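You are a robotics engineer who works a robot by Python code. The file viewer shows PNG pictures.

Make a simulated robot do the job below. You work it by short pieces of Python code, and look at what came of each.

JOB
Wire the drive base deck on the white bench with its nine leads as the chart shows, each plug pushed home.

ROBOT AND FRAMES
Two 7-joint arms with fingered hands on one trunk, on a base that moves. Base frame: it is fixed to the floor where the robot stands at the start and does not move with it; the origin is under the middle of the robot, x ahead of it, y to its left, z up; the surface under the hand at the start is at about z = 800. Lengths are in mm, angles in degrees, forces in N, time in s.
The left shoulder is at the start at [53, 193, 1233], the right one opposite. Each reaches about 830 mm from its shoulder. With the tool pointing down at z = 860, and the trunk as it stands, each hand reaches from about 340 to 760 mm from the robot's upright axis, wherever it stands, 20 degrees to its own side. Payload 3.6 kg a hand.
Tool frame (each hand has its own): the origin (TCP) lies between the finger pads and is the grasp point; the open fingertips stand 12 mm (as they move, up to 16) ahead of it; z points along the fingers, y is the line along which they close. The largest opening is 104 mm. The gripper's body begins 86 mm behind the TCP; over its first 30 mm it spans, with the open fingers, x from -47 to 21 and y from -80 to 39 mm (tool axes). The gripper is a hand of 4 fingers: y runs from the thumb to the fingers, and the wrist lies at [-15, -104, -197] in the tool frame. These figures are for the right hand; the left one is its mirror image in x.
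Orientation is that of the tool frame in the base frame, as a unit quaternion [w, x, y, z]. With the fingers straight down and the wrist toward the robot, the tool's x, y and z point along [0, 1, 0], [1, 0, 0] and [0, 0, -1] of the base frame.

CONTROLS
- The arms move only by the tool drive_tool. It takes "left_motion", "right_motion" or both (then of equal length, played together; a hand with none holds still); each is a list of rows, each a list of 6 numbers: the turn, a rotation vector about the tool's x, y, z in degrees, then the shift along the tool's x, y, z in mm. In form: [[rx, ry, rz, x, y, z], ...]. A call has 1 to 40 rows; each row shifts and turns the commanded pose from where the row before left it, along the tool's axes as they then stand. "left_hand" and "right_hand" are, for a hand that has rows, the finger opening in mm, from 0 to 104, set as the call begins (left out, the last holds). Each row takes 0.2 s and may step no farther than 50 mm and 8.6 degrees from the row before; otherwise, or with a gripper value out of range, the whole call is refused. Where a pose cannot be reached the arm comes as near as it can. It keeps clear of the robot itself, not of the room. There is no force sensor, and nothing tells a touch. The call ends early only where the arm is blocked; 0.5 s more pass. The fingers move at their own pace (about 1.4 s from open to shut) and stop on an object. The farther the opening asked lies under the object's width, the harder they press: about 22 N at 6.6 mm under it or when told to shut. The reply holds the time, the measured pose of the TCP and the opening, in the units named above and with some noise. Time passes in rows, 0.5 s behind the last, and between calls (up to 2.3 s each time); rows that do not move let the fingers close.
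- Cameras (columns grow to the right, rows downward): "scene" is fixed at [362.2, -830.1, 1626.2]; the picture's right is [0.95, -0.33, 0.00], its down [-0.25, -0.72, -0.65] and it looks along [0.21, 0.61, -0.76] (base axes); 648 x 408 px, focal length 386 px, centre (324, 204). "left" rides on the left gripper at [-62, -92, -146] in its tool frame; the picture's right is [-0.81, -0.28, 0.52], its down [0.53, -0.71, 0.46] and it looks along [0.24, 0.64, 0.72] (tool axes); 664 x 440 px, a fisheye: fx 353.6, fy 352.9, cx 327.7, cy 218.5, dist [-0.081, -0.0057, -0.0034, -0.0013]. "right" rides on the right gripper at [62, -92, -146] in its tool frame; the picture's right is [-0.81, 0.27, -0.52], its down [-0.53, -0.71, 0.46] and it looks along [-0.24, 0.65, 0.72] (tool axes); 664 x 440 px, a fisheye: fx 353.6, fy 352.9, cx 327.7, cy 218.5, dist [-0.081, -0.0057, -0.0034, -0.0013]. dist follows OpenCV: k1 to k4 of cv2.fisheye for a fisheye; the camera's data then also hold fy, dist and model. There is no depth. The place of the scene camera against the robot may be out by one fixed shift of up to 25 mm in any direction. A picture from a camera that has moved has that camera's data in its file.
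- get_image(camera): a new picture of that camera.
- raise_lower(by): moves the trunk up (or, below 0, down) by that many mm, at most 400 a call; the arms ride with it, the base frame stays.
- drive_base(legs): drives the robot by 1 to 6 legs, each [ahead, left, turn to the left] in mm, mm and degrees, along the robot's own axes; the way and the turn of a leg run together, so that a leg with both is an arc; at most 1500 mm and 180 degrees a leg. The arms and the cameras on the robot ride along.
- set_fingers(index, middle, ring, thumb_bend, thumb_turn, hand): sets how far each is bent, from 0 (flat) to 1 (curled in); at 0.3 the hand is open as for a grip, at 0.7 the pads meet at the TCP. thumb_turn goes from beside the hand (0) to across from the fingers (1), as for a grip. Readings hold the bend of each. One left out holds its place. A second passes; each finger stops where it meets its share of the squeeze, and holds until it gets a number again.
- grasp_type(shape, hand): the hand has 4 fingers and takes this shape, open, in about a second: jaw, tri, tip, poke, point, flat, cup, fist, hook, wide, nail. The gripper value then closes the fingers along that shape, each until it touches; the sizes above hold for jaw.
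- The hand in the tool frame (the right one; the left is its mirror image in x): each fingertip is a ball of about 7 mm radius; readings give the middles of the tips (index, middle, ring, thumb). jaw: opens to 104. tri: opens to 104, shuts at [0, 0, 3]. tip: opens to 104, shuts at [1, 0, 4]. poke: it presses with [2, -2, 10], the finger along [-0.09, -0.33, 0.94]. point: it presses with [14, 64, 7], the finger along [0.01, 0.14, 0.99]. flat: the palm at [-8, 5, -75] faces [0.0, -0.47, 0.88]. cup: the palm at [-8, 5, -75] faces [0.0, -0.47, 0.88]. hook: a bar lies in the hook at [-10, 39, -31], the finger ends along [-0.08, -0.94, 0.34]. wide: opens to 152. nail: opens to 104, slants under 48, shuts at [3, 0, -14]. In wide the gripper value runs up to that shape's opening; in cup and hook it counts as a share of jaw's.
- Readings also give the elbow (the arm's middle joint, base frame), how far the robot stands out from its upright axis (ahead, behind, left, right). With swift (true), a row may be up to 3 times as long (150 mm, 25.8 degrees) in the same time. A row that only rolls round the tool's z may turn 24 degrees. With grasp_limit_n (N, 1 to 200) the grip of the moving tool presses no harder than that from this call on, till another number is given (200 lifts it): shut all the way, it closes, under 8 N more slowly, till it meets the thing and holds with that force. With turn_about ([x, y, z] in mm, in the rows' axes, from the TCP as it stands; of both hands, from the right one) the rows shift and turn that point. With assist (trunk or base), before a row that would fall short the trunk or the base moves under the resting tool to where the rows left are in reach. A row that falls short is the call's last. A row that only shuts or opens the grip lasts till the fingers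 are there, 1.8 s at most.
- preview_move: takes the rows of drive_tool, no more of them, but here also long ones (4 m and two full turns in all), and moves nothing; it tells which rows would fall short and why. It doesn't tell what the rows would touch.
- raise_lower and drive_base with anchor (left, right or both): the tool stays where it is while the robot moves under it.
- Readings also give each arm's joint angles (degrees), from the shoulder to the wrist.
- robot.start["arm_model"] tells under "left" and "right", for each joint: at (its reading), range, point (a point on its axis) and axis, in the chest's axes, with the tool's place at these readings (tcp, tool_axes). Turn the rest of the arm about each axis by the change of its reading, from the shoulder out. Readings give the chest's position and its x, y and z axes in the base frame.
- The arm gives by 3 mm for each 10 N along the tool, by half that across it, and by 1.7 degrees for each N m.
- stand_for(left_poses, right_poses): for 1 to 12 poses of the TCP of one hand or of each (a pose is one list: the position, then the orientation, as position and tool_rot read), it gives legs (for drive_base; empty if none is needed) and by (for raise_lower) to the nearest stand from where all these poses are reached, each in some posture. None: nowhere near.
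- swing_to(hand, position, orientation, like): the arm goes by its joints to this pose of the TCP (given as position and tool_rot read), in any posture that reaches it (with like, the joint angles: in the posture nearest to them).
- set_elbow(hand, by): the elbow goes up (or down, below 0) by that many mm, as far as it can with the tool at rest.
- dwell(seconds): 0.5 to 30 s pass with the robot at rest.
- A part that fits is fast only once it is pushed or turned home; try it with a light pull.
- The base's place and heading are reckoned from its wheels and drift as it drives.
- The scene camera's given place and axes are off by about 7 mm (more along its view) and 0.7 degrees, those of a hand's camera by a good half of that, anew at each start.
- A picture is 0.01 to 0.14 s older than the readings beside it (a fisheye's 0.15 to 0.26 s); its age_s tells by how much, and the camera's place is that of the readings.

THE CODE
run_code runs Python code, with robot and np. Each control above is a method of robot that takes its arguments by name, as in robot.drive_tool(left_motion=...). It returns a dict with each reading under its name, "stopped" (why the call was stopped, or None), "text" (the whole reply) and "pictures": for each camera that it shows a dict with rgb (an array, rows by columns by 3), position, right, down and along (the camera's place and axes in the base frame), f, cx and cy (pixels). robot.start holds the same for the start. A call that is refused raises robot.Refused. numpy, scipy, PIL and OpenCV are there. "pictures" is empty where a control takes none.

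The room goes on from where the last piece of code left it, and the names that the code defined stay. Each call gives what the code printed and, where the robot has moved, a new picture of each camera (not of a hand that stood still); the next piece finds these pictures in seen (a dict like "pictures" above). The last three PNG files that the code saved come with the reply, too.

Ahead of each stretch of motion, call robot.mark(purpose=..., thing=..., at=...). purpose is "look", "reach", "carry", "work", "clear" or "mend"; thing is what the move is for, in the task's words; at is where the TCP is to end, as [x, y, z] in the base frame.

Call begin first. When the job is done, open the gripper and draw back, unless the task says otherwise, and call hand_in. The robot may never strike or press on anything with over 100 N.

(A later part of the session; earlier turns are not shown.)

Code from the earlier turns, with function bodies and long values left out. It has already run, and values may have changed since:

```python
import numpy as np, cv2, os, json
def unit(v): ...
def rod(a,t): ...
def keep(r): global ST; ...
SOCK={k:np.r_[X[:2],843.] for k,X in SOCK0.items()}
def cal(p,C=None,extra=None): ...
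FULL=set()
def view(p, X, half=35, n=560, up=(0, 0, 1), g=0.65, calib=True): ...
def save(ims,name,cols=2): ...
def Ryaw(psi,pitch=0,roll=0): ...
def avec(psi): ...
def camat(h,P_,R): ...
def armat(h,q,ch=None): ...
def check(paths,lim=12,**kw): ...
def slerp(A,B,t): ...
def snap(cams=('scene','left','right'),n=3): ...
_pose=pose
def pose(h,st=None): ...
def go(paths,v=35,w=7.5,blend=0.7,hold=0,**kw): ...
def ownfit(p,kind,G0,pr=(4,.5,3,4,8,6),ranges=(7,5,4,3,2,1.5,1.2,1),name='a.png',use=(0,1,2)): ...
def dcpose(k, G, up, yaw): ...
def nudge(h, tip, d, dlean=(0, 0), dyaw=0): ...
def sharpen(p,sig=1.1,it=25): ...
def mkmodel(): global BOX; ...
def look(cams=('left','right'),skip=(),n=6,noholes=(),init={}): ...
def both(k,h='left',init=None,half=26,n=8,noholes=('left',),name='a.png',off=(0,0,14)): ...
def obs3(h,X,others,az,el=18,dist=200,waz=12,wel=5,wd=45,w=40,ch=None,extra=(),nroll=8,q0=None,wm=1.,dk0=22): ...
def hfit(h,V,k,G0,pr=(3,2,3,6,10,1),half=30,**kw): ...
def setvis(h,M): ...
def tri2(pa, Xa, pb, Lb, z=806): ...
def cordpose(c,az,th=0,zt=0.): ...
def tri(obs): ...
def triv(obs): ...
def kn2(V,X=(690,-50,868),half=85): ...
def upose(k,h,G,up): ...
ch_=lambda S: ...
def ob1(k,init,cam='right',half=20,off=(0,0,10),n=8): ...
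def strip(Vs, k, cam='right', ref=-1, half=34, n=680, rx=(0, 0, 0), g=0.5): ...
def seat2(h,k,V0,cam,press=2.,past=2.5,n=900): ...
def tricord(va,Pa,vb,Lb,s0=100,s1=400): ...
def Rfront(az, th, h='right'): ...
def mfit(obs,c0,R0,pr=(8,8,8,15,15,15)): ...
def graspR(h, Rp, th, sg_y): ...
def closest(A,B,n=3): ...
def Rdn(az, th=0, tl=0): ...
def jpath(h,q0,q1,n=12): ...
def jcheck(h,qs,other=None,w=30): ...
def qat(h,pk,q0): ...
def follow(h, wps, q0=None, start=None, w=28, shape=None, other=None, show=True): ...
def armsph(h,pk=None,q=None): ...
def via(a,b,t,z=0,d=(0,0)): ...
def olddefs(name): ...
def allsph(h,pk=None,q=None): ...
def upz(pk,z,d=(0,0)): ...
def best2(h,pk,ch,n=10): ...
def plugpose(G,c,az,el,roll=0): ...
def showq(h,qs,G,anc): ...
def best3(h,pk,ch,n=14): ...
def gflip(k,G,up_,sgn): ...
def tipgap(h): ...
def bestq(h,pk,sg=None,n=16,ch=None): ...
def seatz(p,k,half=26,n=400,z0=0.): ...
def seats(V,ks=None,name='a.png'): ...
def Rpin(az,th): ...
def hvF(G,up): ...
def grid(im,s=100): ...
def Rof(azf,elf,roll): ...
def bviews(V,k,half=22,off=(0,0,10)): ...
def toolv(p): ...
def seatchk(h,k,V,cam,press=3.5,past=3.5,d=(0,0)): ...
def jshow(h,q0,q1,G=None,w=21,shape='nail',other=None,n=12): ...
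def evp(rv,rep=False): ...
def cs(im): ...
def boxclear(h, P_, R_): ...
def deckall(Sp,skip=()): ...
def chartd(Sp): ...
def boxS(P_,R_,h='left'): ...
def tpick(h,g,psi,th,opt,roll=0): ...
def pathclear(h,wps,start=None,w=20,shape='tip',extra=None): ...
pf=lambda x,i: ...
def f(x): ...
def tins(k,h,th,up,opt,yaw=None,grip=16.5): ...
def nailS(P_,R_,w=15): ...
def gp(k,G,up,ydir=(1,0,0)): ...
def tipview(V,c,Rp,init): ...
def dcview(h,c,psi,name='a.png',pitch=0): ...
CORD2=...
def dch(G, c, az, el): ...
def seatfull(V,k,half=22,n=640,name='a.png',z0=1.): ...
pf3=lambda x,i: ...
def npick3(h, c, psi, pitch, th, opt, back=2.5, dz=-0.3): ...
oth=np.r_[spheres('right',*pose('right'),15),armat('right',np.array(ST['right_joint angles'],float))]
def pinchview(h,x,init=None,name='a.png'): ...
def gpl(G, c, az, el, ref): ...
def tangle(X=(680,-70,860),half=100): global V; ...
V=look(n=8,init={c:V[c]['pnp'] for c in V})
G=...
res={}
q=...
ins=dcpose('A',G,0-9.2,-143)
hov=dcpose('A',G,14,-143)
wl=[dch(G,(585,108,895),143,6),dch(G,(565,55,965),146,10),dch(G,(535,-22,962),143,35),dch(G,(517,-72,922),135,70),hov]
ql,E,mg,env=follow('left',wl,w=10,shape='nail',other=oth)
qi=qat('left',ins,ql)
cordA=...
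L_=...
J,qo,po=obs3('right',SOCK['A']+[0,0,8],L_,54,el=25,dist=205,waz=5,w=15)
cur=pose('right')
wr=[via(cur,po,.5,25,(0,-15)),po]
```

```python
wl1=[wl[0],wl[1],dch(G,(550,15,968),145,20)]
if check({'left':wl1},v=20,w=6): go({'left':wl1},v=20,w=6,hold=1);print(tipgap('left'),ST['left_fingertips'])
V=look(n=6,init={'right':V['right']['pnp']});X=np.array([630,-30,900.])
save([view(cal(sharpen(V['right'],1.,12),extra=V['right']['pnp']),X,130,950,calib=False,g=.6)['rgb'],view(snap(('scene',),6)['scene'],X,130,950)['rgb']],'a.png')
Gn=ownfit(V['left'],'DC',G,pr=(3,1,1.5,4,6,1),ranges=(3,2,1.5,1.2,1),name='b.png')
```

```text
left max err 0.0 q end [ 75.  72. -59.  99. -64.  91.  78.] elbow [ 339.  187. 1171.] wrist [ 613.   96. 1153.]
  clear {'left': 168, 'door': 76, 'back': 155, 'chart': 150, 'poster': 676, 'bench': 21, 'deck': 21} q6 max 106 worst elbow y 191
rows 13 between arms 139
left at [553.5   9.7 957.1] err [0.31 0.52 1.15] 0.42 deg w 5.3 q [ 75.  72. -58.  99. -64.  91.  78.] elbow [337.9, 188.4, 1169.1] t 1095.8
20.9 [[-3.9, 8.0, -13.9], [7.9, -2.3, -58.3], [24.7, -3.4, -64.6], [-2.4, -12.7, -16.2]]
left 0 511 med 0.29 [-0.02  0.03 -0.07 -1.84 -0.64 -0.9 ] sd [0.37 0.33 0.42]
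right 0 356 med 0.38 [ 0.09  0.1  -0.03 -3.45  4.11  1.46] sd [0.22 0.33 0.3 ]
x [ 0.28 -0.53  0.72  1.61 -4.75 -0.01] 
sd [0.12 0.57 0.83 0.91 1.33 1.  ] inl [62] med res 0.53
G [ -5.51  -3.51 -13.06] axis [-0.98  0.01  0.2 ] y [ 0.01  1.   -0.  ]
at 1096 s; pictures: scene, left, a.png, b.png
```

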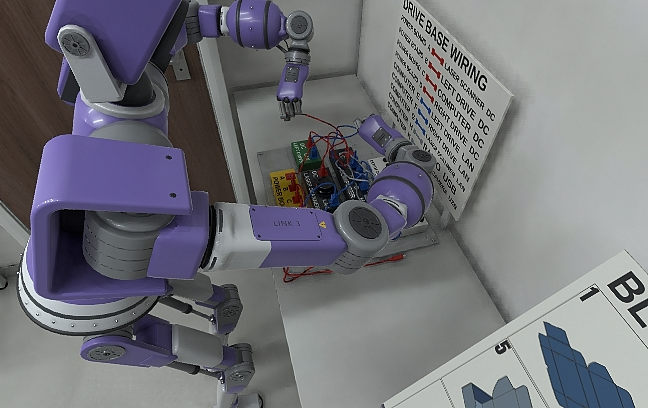

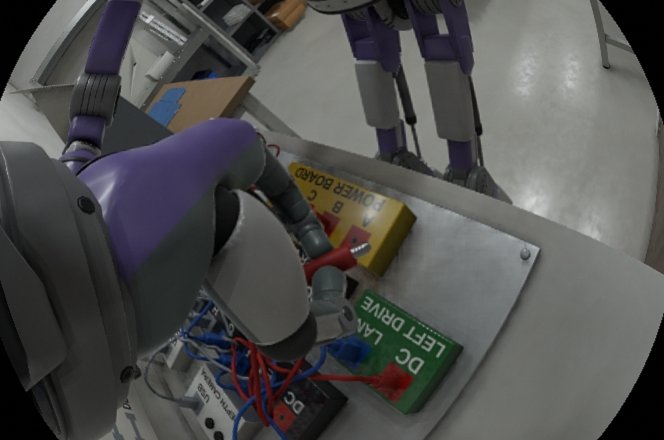

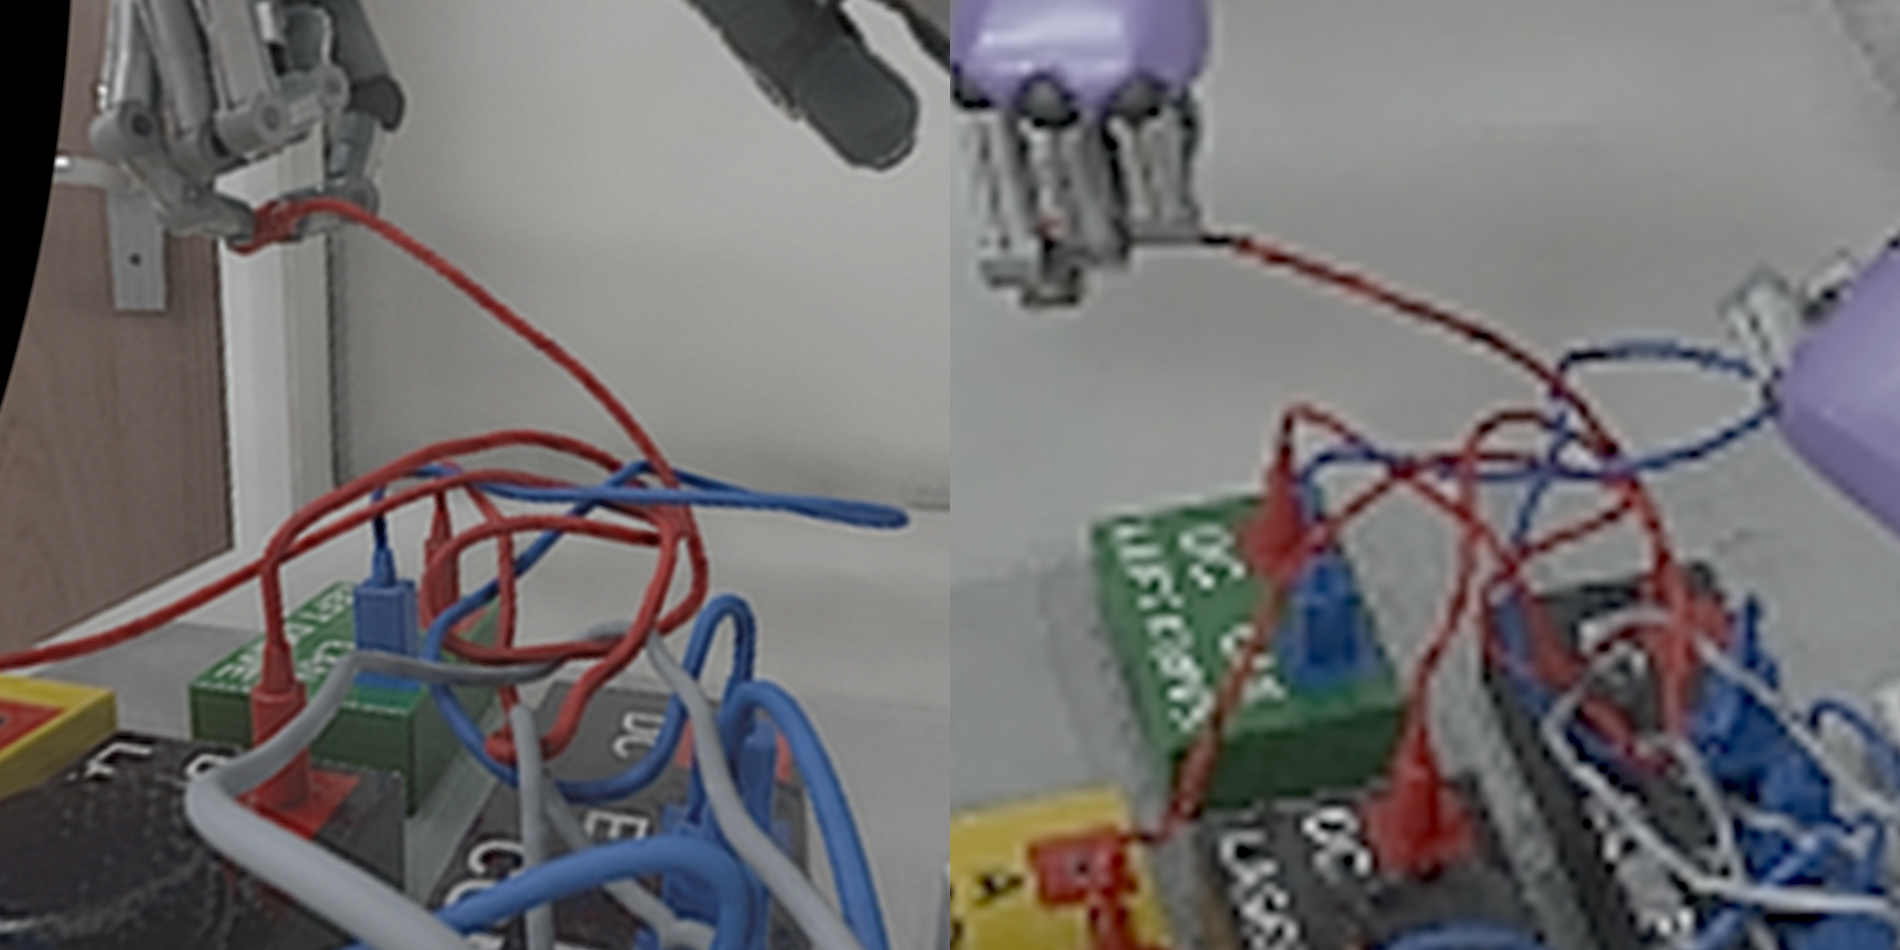

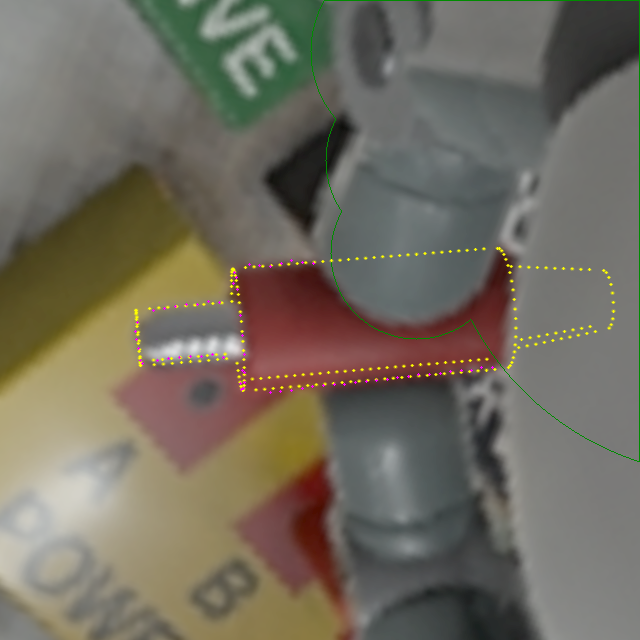

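```python
robot.mark(purpose='carry',thing='red DC plug to POWER BOARD A (right hand watches)',at=hov[0].round().tolist())
wl2=[dch(G,(535,-28,958),142,40),dch(G,(519,-70,922),134,72),hov];cur=pose('right');wr=[via(cur,po,.5,28,(0,-25)),po]
if check({'left':wl2,'right':wr},v=22,w=6): go({'left':wl2,'right':wr},v=22,w=6,hold=1);print(tipgap('left'),ST['left_fingertips']);V=both('A');M=hfit('left',V,'A',Gn,name='b.png')
```

```text
left max err 0.0 q end [ 42.  74. -63.  97. -19.  62. -26.] elbow [ 285.  190. 1130.] wrist [493. 114. 943.]
  clear {'left': 156, 'door': 52, 'back': 237, 'chart': 197, 'poster': 629, 'bench': 30, 'deck': 26} q6 max 91 worst elbow y 208
right max err 0.0 q end [ 59.  29. -88. 126. -33. -40.  40.] elbow [ 403. -615. 1000.] wrist [ 410. -325. 1010.]
  clear {'left': 512, 'door': 459, 'back': 90, 'chart': 49, 'poster': 32, 'bench': 106, 'deck': 37} q6 max 52 worst elbow y -636
rows 15 between arms 67
left at [520.2 -97.5 878.3] err [0.55 0.04 1.9 ] 0.40 deg w 5.4 q [ 41.  74. -62.  97. -19.  62. -26.] elbow [280.8, 192.0, 1126.4] t 1099.3
right at [ 539.3 -154.6  943.7] err [ 1.4  -0.42 -1.08] 0.20 deg w 15.3 q [ 59.  29. -87. 126. -32. -40.  40.] elbow [403.5, -613.3, 1001.3] t 1099.3
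21.1 [[-5.4, 8.0, -14.0], [7.9, -2.3, -58.3], [25.0, -3.3, -65.8], [-3.5, -13.0, -15.3]]
left 0 475 med 0.45 [ 0.13  0.32  0.02 -2.58 -0.96  0.62] sd [0.16 0.17 0.08]
right 0 438 med 0.38 [ 0.34  0.1  -0.06 -0.21  3.28  0.93] sd [0.2  0.21 0.34]
left picture right [-1.   -0.09  0.  ] elev 3 px/mm 15.0
right picture right [ 0.82 -0.58  0.  ] elev 25 px/mm 15.0
x [ 1.16  0.53 -1.54 -4.1  -7.66  0.39] 
sd [0.09 0.13 0.07 0.68 0.25 0.98] inl [29, 86] med res 0.52
tip-socket [-4.44  2.6  14.19] lean x,y deg [-5.43 11.3 ] yaw 39.9 | G [ -6.34  -2.96 -11.33] axis [-1.   -0.06  0.06] vis-kin [-3.3  -1.1  -0.69]
at 1100 s; pictures: scene, right, left, a.png, b.png
```

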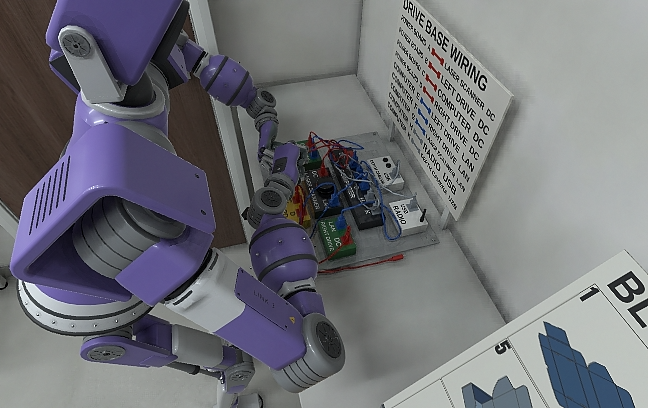

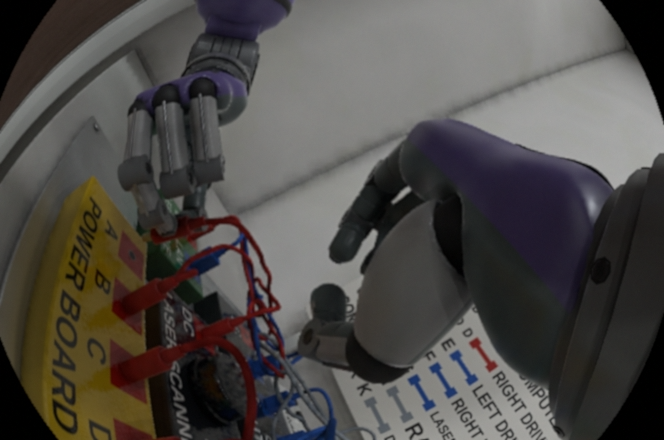

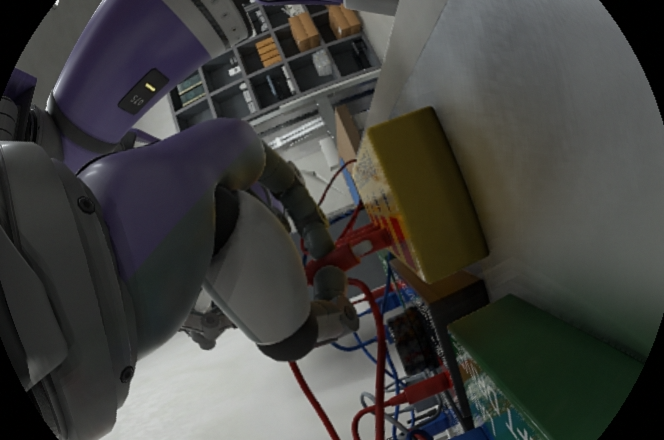

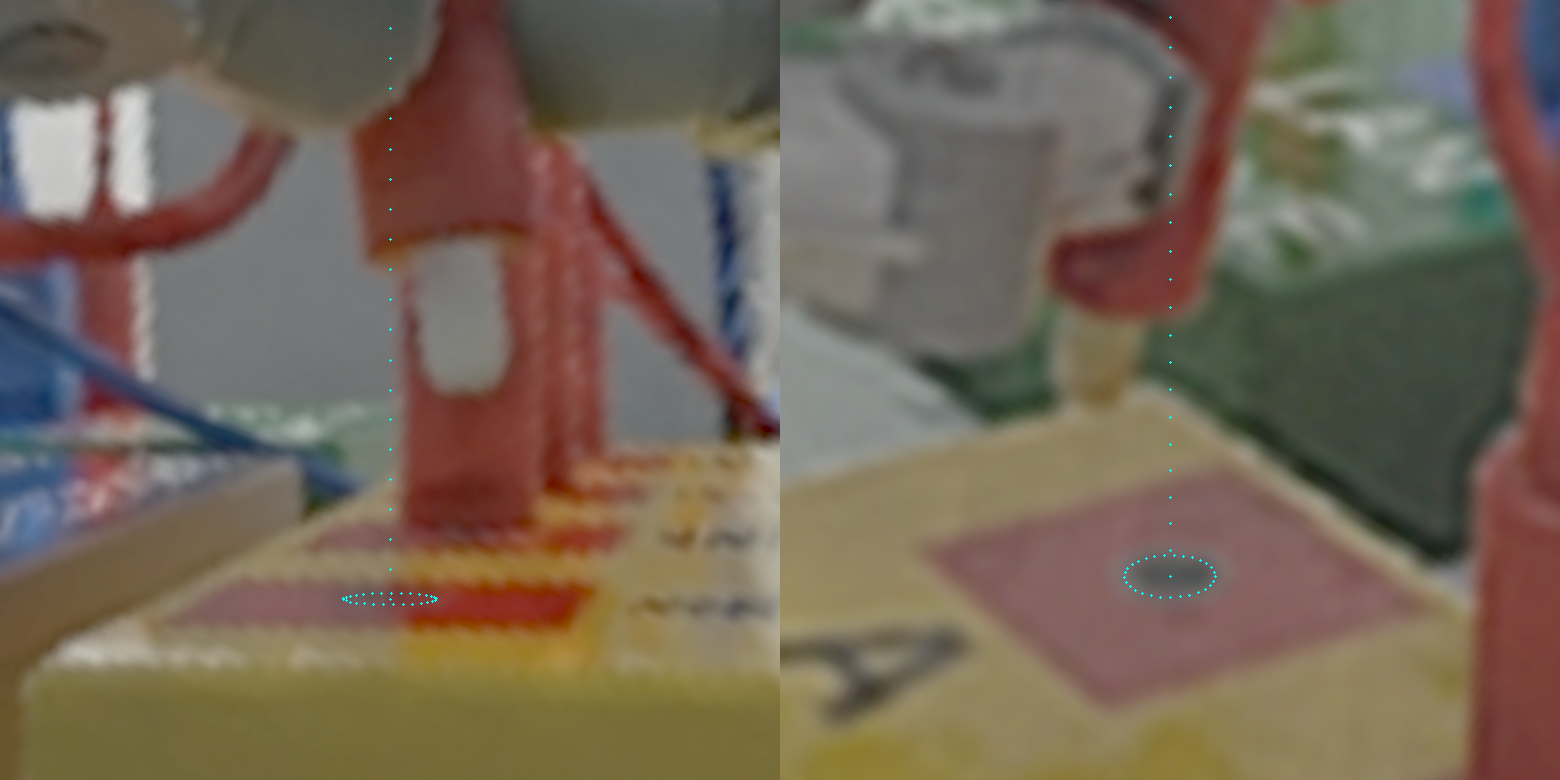

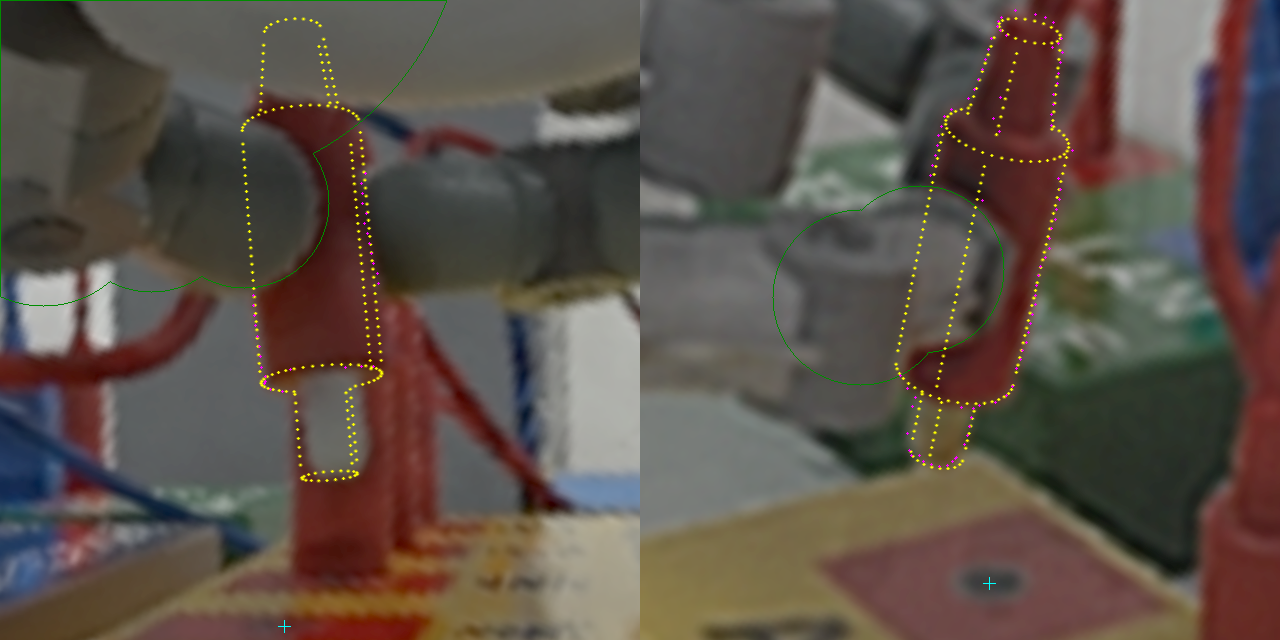

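```python
Pc,Rc_=pose('left');Pm,Rm=_pose('left');print(Pc-Pm)
tipc=M['tip']-M['off']+(Pc-Pm)
pk=nudge('left',tipc,[4.6,-2.6,-11.2],dlean=(1.0,-3.2));print(camat('left',*pk)['position'])
go({'left':[pk]},v=4,w=1.5,hold=1);print(tipgap('left'))
V=both('A',init=V);M=hfit('left',V,'A',M['G'],name='b.png',pr=(1.5,1.5,2,4,6,1),ranges=(2.5,2,1.5,1.2,1))
```

```text
[-0.55 -0.04 -1.9 ]
[502.65  80.63 834.65]
left at [524.2 -98.6 866.4] err [0.39 0.16 0.21] 0.08 deg w 5.3 q [ 40.  70. -61.  92. -18.  66. -29.] elbow [288.1, 183.5, 1111.3] t 1100.9
21.1
left 0 634 med 0.42 [-0.08  0.06  0.04 -1.92 -4.49  0.44] sd [0.12 0.18 0.05]
right 0 402 med 0.38 [ 0.33  0.14 -0.07  0.01  3.46  0.76] sd [0.21 0.22 0.35]
left picture right [-1.   -0.06  0.  ] elev -5 px/mm 15.0
right picture right [ 0.82 -0.57  0.  ] elev 25 px/mm 15.0
x [ 0.25 -0.78  0.93  0.02  0.08 -0.15] 
sd [0.1  0.12 0.13 0.57 0.32 0.96] inl [36, 31] med res 0.20
tip-socket [ 1.51 -1.86  2.71] lean x,y deg [-4.51  7.97] yaw 40.0 | G [ -6.6   -3.76 -12.24] axis [-1.   -0.06  0.06] vis-kin [-1.83 -4.25  0.83]
at 1101 s; pictures: scene, left, a.png, b.png
```

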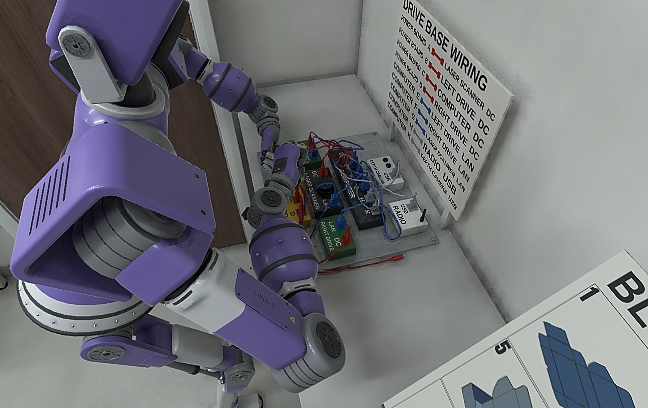

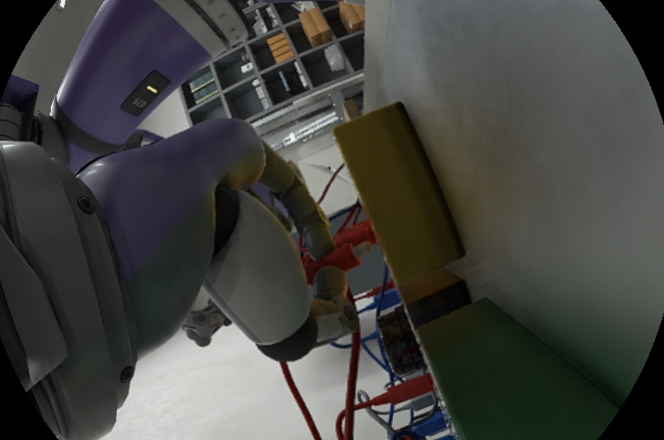

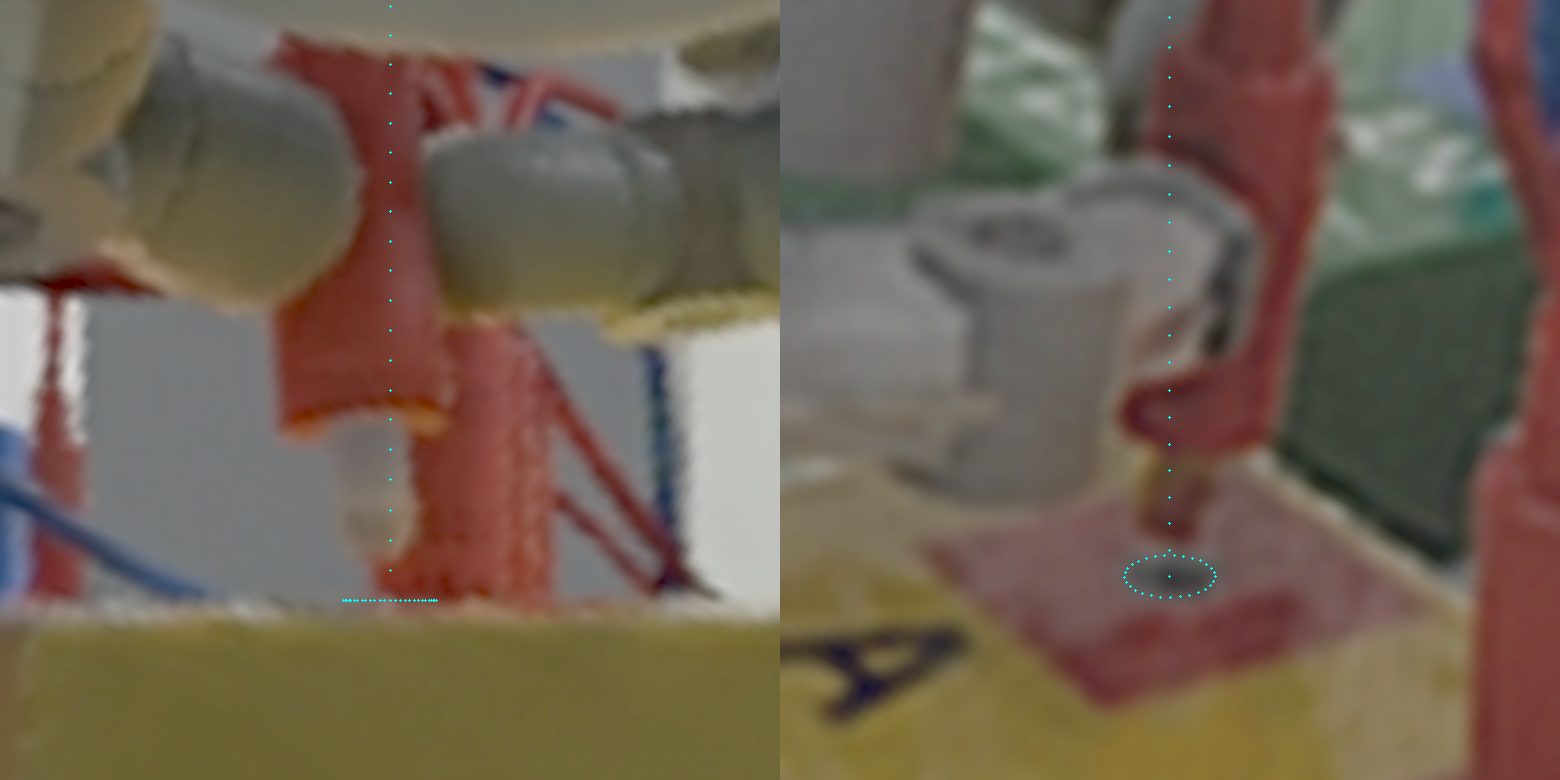

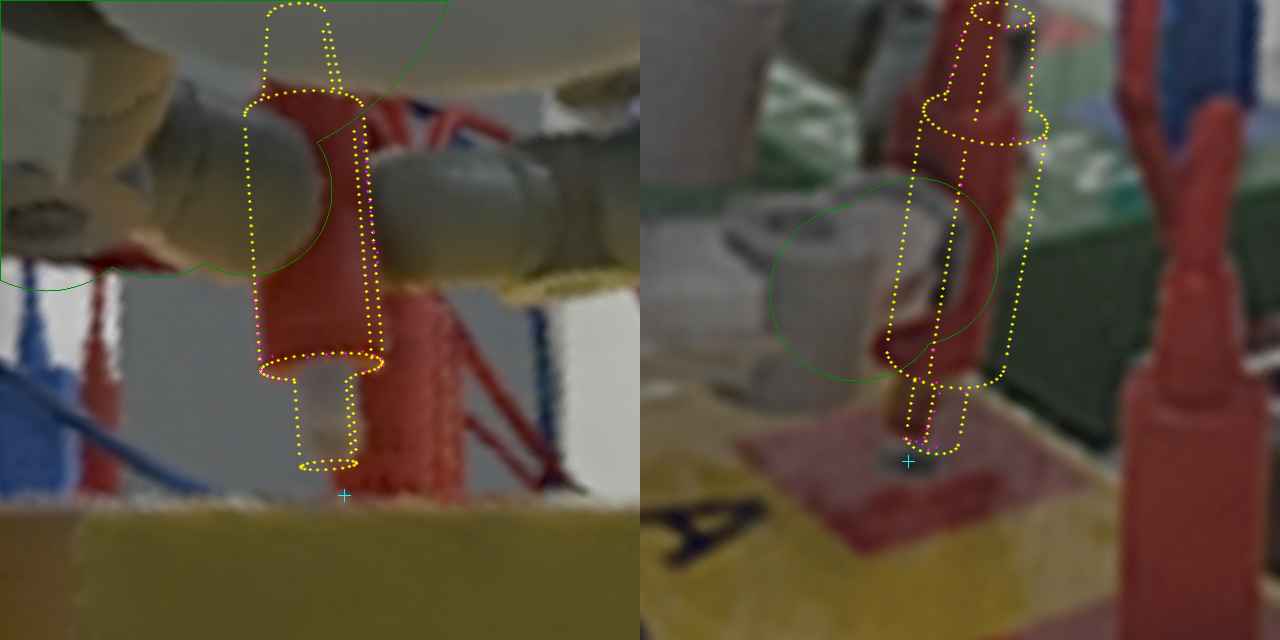

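```python
robot.mark(purpose='work',thing='push red DC plug into POWER BOARD A',at=[521,-97,853])
P_,R_=pose('left')
go({'left':[(P_+[-1.0,-1.5,-1.2],R_),(P_+[-1.2,-1.1,-5.5],R_)]},v=1.4,hold=1);print(tipgap('left'))
V=both('A',init=V,half=20,off=(0,0,10))
```

```text
left at [522.3 -98.1 860.7] err [-0.31  1.76  0.01] 0.44 deg w 4.1 q [ 42.  70. -64.  91. -17.  66. -31.] elbow [291.5, 183.9, 1109.9] t 1103.0
21.4
left 0 282 med 0.38 [ 0.05 -0.25  0.75 -3.33 -6.2   1.49] sd [0.18 0.25 0.13]
right 0 390 med 0.41 [ 0.27  0.03 -0.05 -0.42  3.17  0.85] sd [0.21 0.24 0.36]
left picture right [-1.   -0.07  0.  ] elev -5 px/mm 19.5
right picture right [ 0.82 -0.57  0.  ] elev 26 px/mm 19.5
at 1103 s; pictures: scene, left, a.png
```

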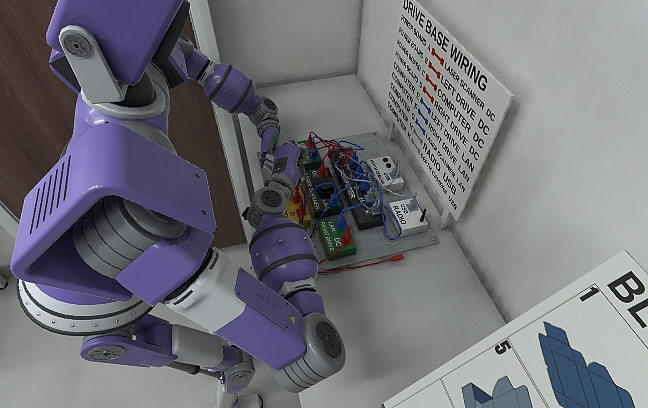

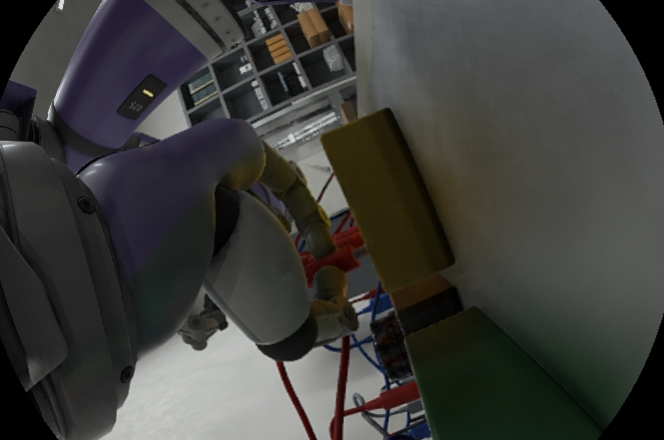

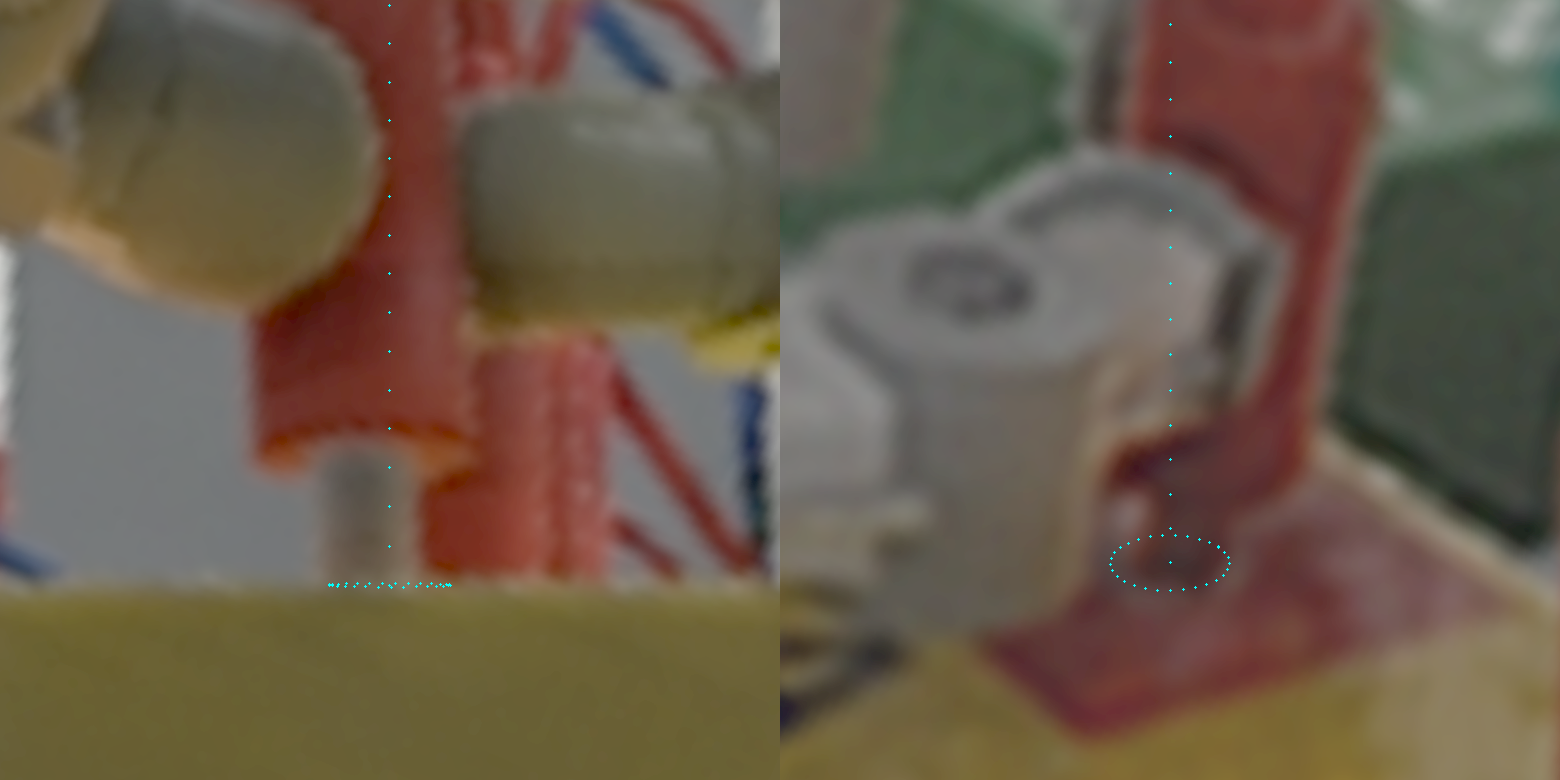

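```python
P_,R_=pose('left');g_=P_+R_@np.array([-4,-3,-12.])
dR=rod(avec(10),np.radians(2.0));P2=g_+dR@(P_-g_)
go({'left':[(P_+[-0.4,1.0,-1.8],R_),(P2+[-0.9,2.8,-5.0],dR@R_),(P2+[-1.0,3.4,-8.5],dR@R_)]},v=1.4,w=1,hold=1);print(tipgap('left'),camat('left',*_pose('left'))['position'])
V=both('A',init=V,half=22,off=(0,0,13))
```

```text
left at [522.4 -97.2 854.3] err [ 0.78 -0.7   2.55] 0.36 deg w 4.6 q [ 42.  70. -64.  91. -18.  65. -30.] elbow [291.5, 183.9, 1109.9] t 1105.4
20.4 [501.53  83.07 828.01]
left 0 281 med 0.33 [ 0.42 -0.04  0.78 -3.19 -5.89  1.88] sd [0.19 0.23 0.13]
right 0 390 med 0.42 [ 0.14 -0.08 -0.02 -0.07  3.55  0.58] sd [0.2  0.24 0.34]
left picture right [-1.   -0.07  0.  ] elev -6 px/mm 17.7
right picture right [ 0.82 -0.58  0.  ] elev 25 px/mm 17.7
at 1105 s; pictures: scene, left, a.png
```

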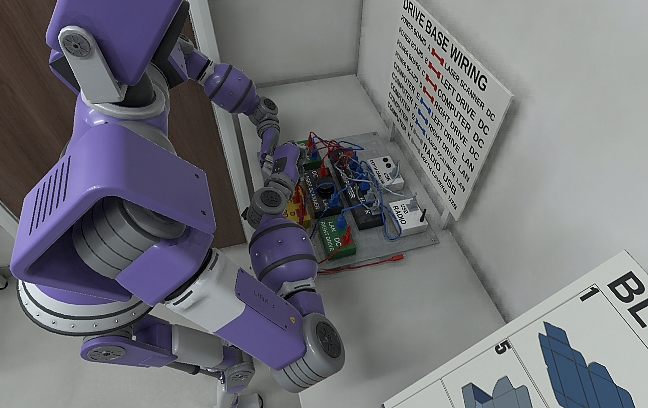

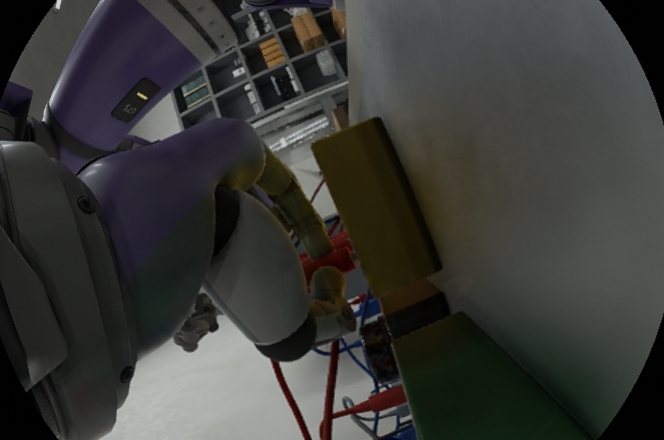

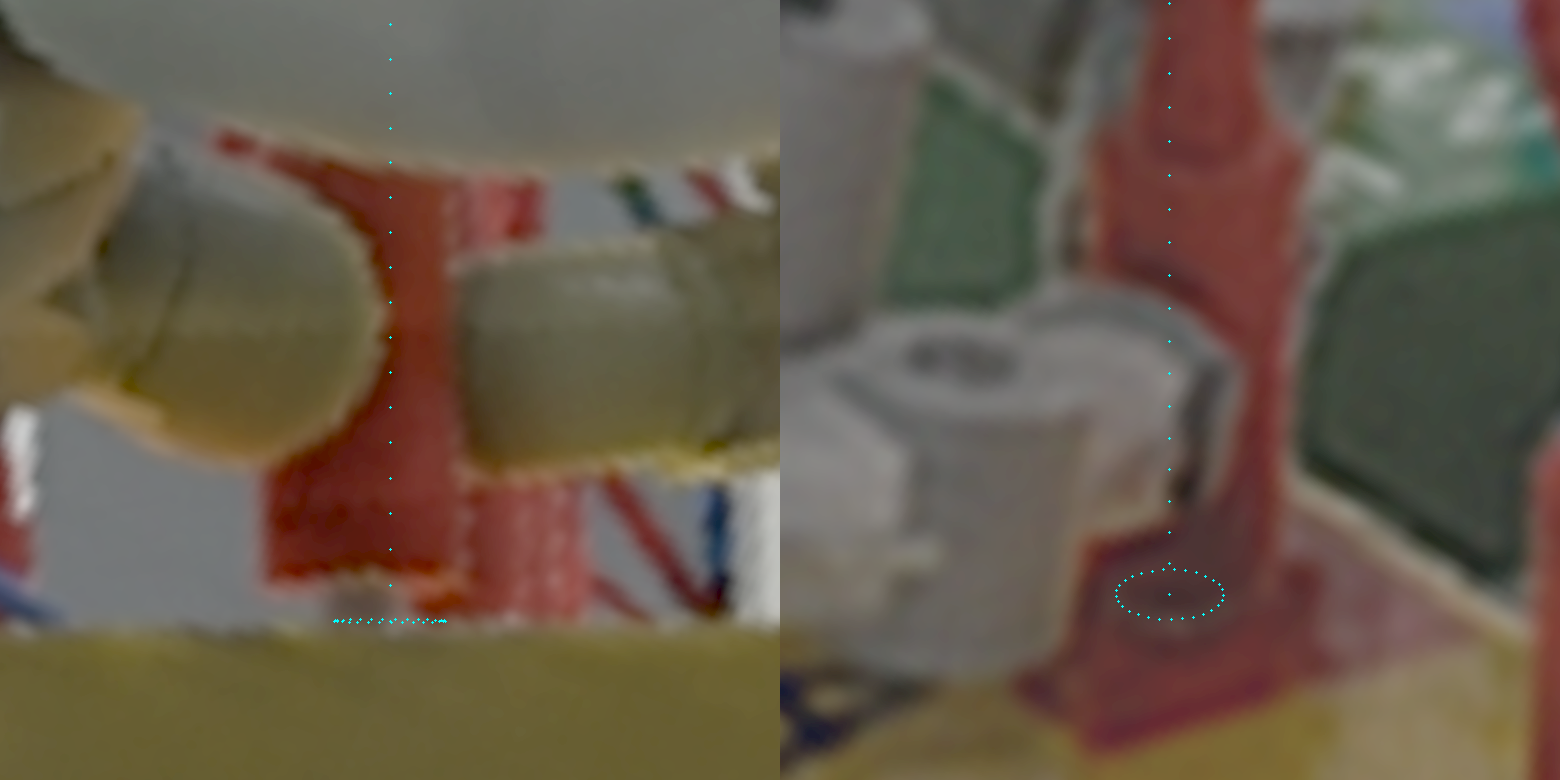

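```python
P_,R_=pose('left');g_=P_+R_@np.array([-4,-3,-12.])
dR=rod(avec(10),np.radians(1.0));P2=g_+dR@(P_-g_)
go({'left':[(P2+[-0.5,0.7,-4.5],dR@R_)]},v=1.4,w=1,hold=1);print(tipgap('left'),camat('left',*_pose('left'))['position'])
V=both('A',init=V,half=22,off=(0,0,13))
```

```text
left at [520.5 -96.9 851.4] err [-0.62 -1.09  4.37] 0.45 deg w 4.9 q [ 42.  70. -64.  91. -19.  64. -29.] elbow [292.9, 181.9, 1108.7] t 1106.9
20.4 [500.17  83.88 828.42]
left 0 263 med 0.29 [ 0.09  0.13  0.29 -0.32 -5.81  0.6 ] sd [0.17 0.22 0.13]
right 0 384 med 0.40 [ 0.17 -0.08 -0.08 -0.32  3.2   0.47] sd [0.21 0.24 0.36]
left picture right [-1.   -0.06  0.  ] elev -7 px/mm 17.7
right picture right [ 0.82 -0.58  0.  ] elev 25 px/mm 17.7
at 1107 s; pictures: scene, left, a.png
```

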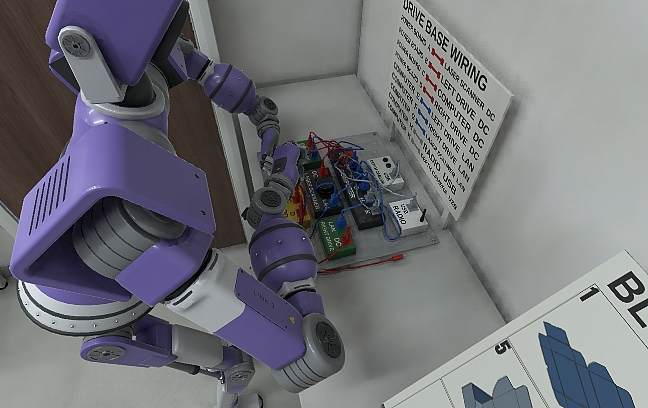

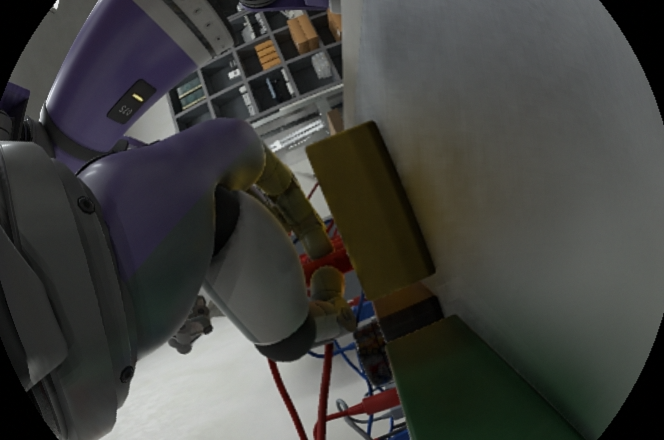

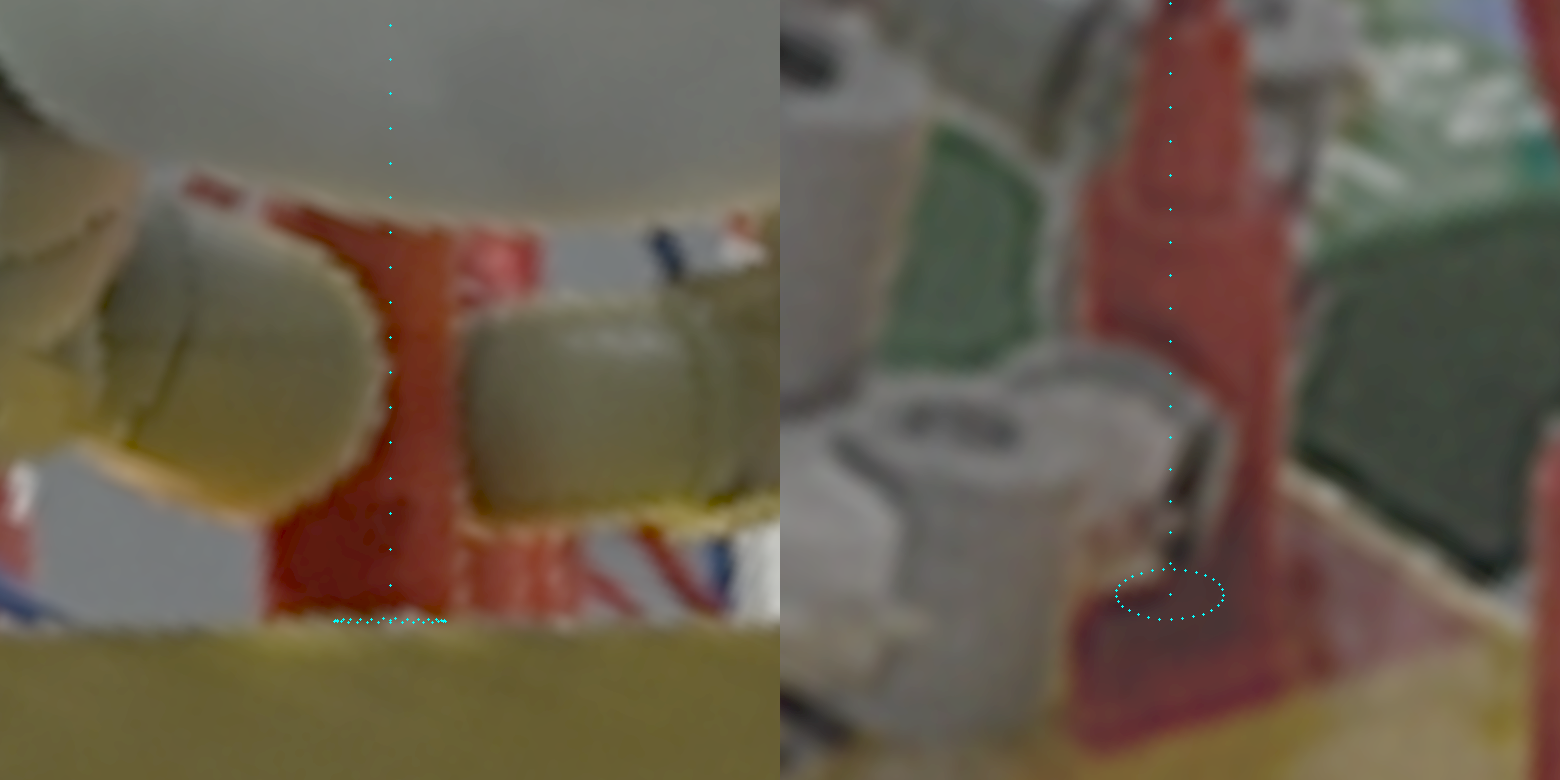

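```python
Va,Vb=seatchk('left','A',V,'right',press=2,past=4.5)
```

```text
left at [521.9 -97.1 850.5] err [ 0.78 -1.29  5.47] 0.45 deg w 4.9 q [ 42.  70. -64.  91. -19.  65. -29.] elbow [292.0, 182.6, 1106.8] t 1107.9
right 0 386 med 0.42 [ 0.15 -0.11 -0.05 -0.38  3.18  0.53] sd [0.21 0.24 0.36]
pressed [ 0.37 -0.28  0.51] [[-4.0, 8.3, -13.9], [7.9, -2.3, -58.3], [24.6, -3.7, -65.0], [-2.1, -12.7, -15.6]]
left at [522.  -96.3 854.1] err [ 0.88 -0.49 -0.9 ] 0.29 deg w 4.5 q [ 42.  71. -64.  92. -19.  64. -28.] elbow [292.8, 184.5, 1114.3] t 1109.2
right 0 392 med 0.41 [ 0.21 -0.02 -0.02 -0.52  2.69  0.61] sd [0.21 0.23 0.35]
pulled [ 0.44 -0.33  0.73] [[-4.0, 8.3, -13.9], [7.9, -2.3, -58.3], [24.6, -3.7, -65.0], [-4.2, -13.6, -14.9]]
at 1109 s; pictures: scene, a.png
```

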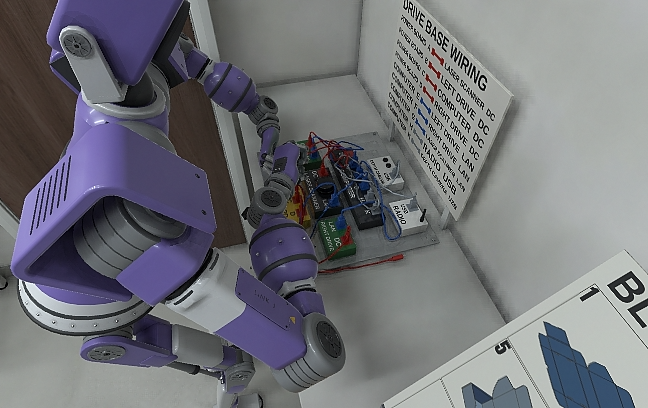

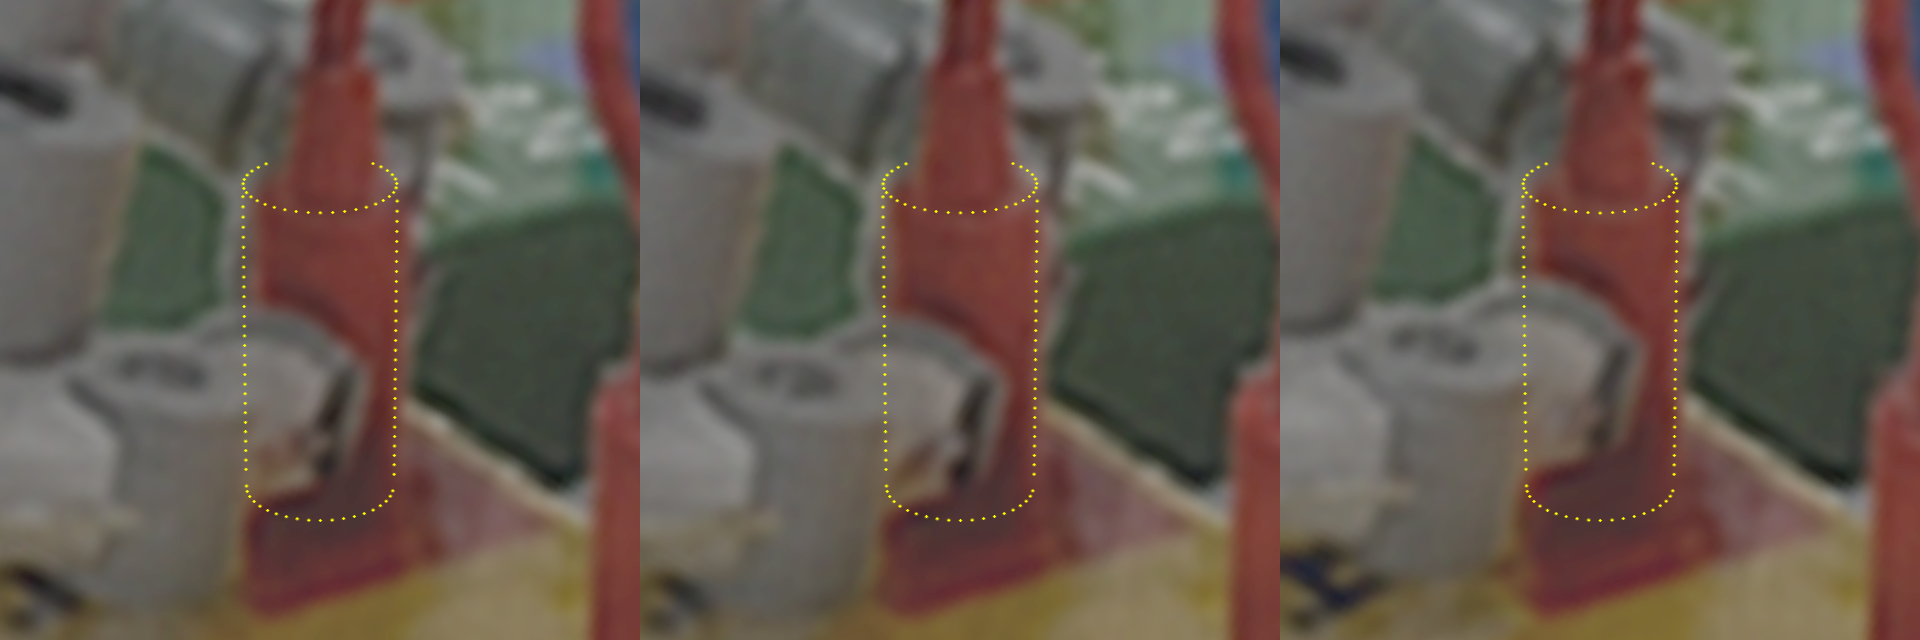

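```python
FULL.add('A');mkmodel()
robot.mark(purpose='clear',thing='red DC plug in POWER BOARD A',at=[520,-15,940])
P_,R_=pose('left');zh=unit(R_[:,2]*[1,1,0]);go({'left':[(P_+[0,0,-0.5],R_)]},hold=2,left_hand=19);print(ST['left_fingertips'])
R2_=Ryaw(32)@rod(avec(37),np.radians(14))@R_
wps=[(P_-zh*12+[0,0,2],R_),(P_-zh*32+[0,0,16],R_),(np.array([505,-25,925.]),slerp(R_,R2_,.7)),(np.array([520,0,950.]),R2_)]
q,E,mg,env=follow('left',wps,w=19,shape='nail');print([deckall(nailS(*w_,19)) for w_ in wps],camat('left',*wps[-1])['position'])
if E<1 and env['door']>25 and mg>8: go({'left':wps},v=14)
```

```text
left at [521.7 -96.5 854.2] err [ 0.58 -0.69 -0.3 ] 0.29 deg w 18.9 q [ 42.  71. -64.  92. -19.  64. -28.] elbow [291.7, 187.0, 1114.3] t 1111.2
[[-3.5, 17.0, -13.9], [8.9, -3.8, -46.5], [24.6, -7.3, -55.6], [-1.7, -18.5, -15.2]]
n 8 err 0.0 margin 25 {'door': 42, 'bench': 9, 'deck': 3} body 272 other 999 q [ 36 106 -65 119  18  40 -35] elbow [ 234.  206. 1288.]
[{'mod': (11, 2), 'A': (7, 0)}, {}, {}, {}] [405.43 142.2  966.64]
left at [520.6   0.2 950.2] err [0.6 0.2 0.2] 0.31 deg w 18.9 q [ 36. 105. -66. 119.  18.  41. -35.] elbow [234.2, 206.1, 1288.2] t 1114.3
at 1114 s; pictures: scene, left
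```

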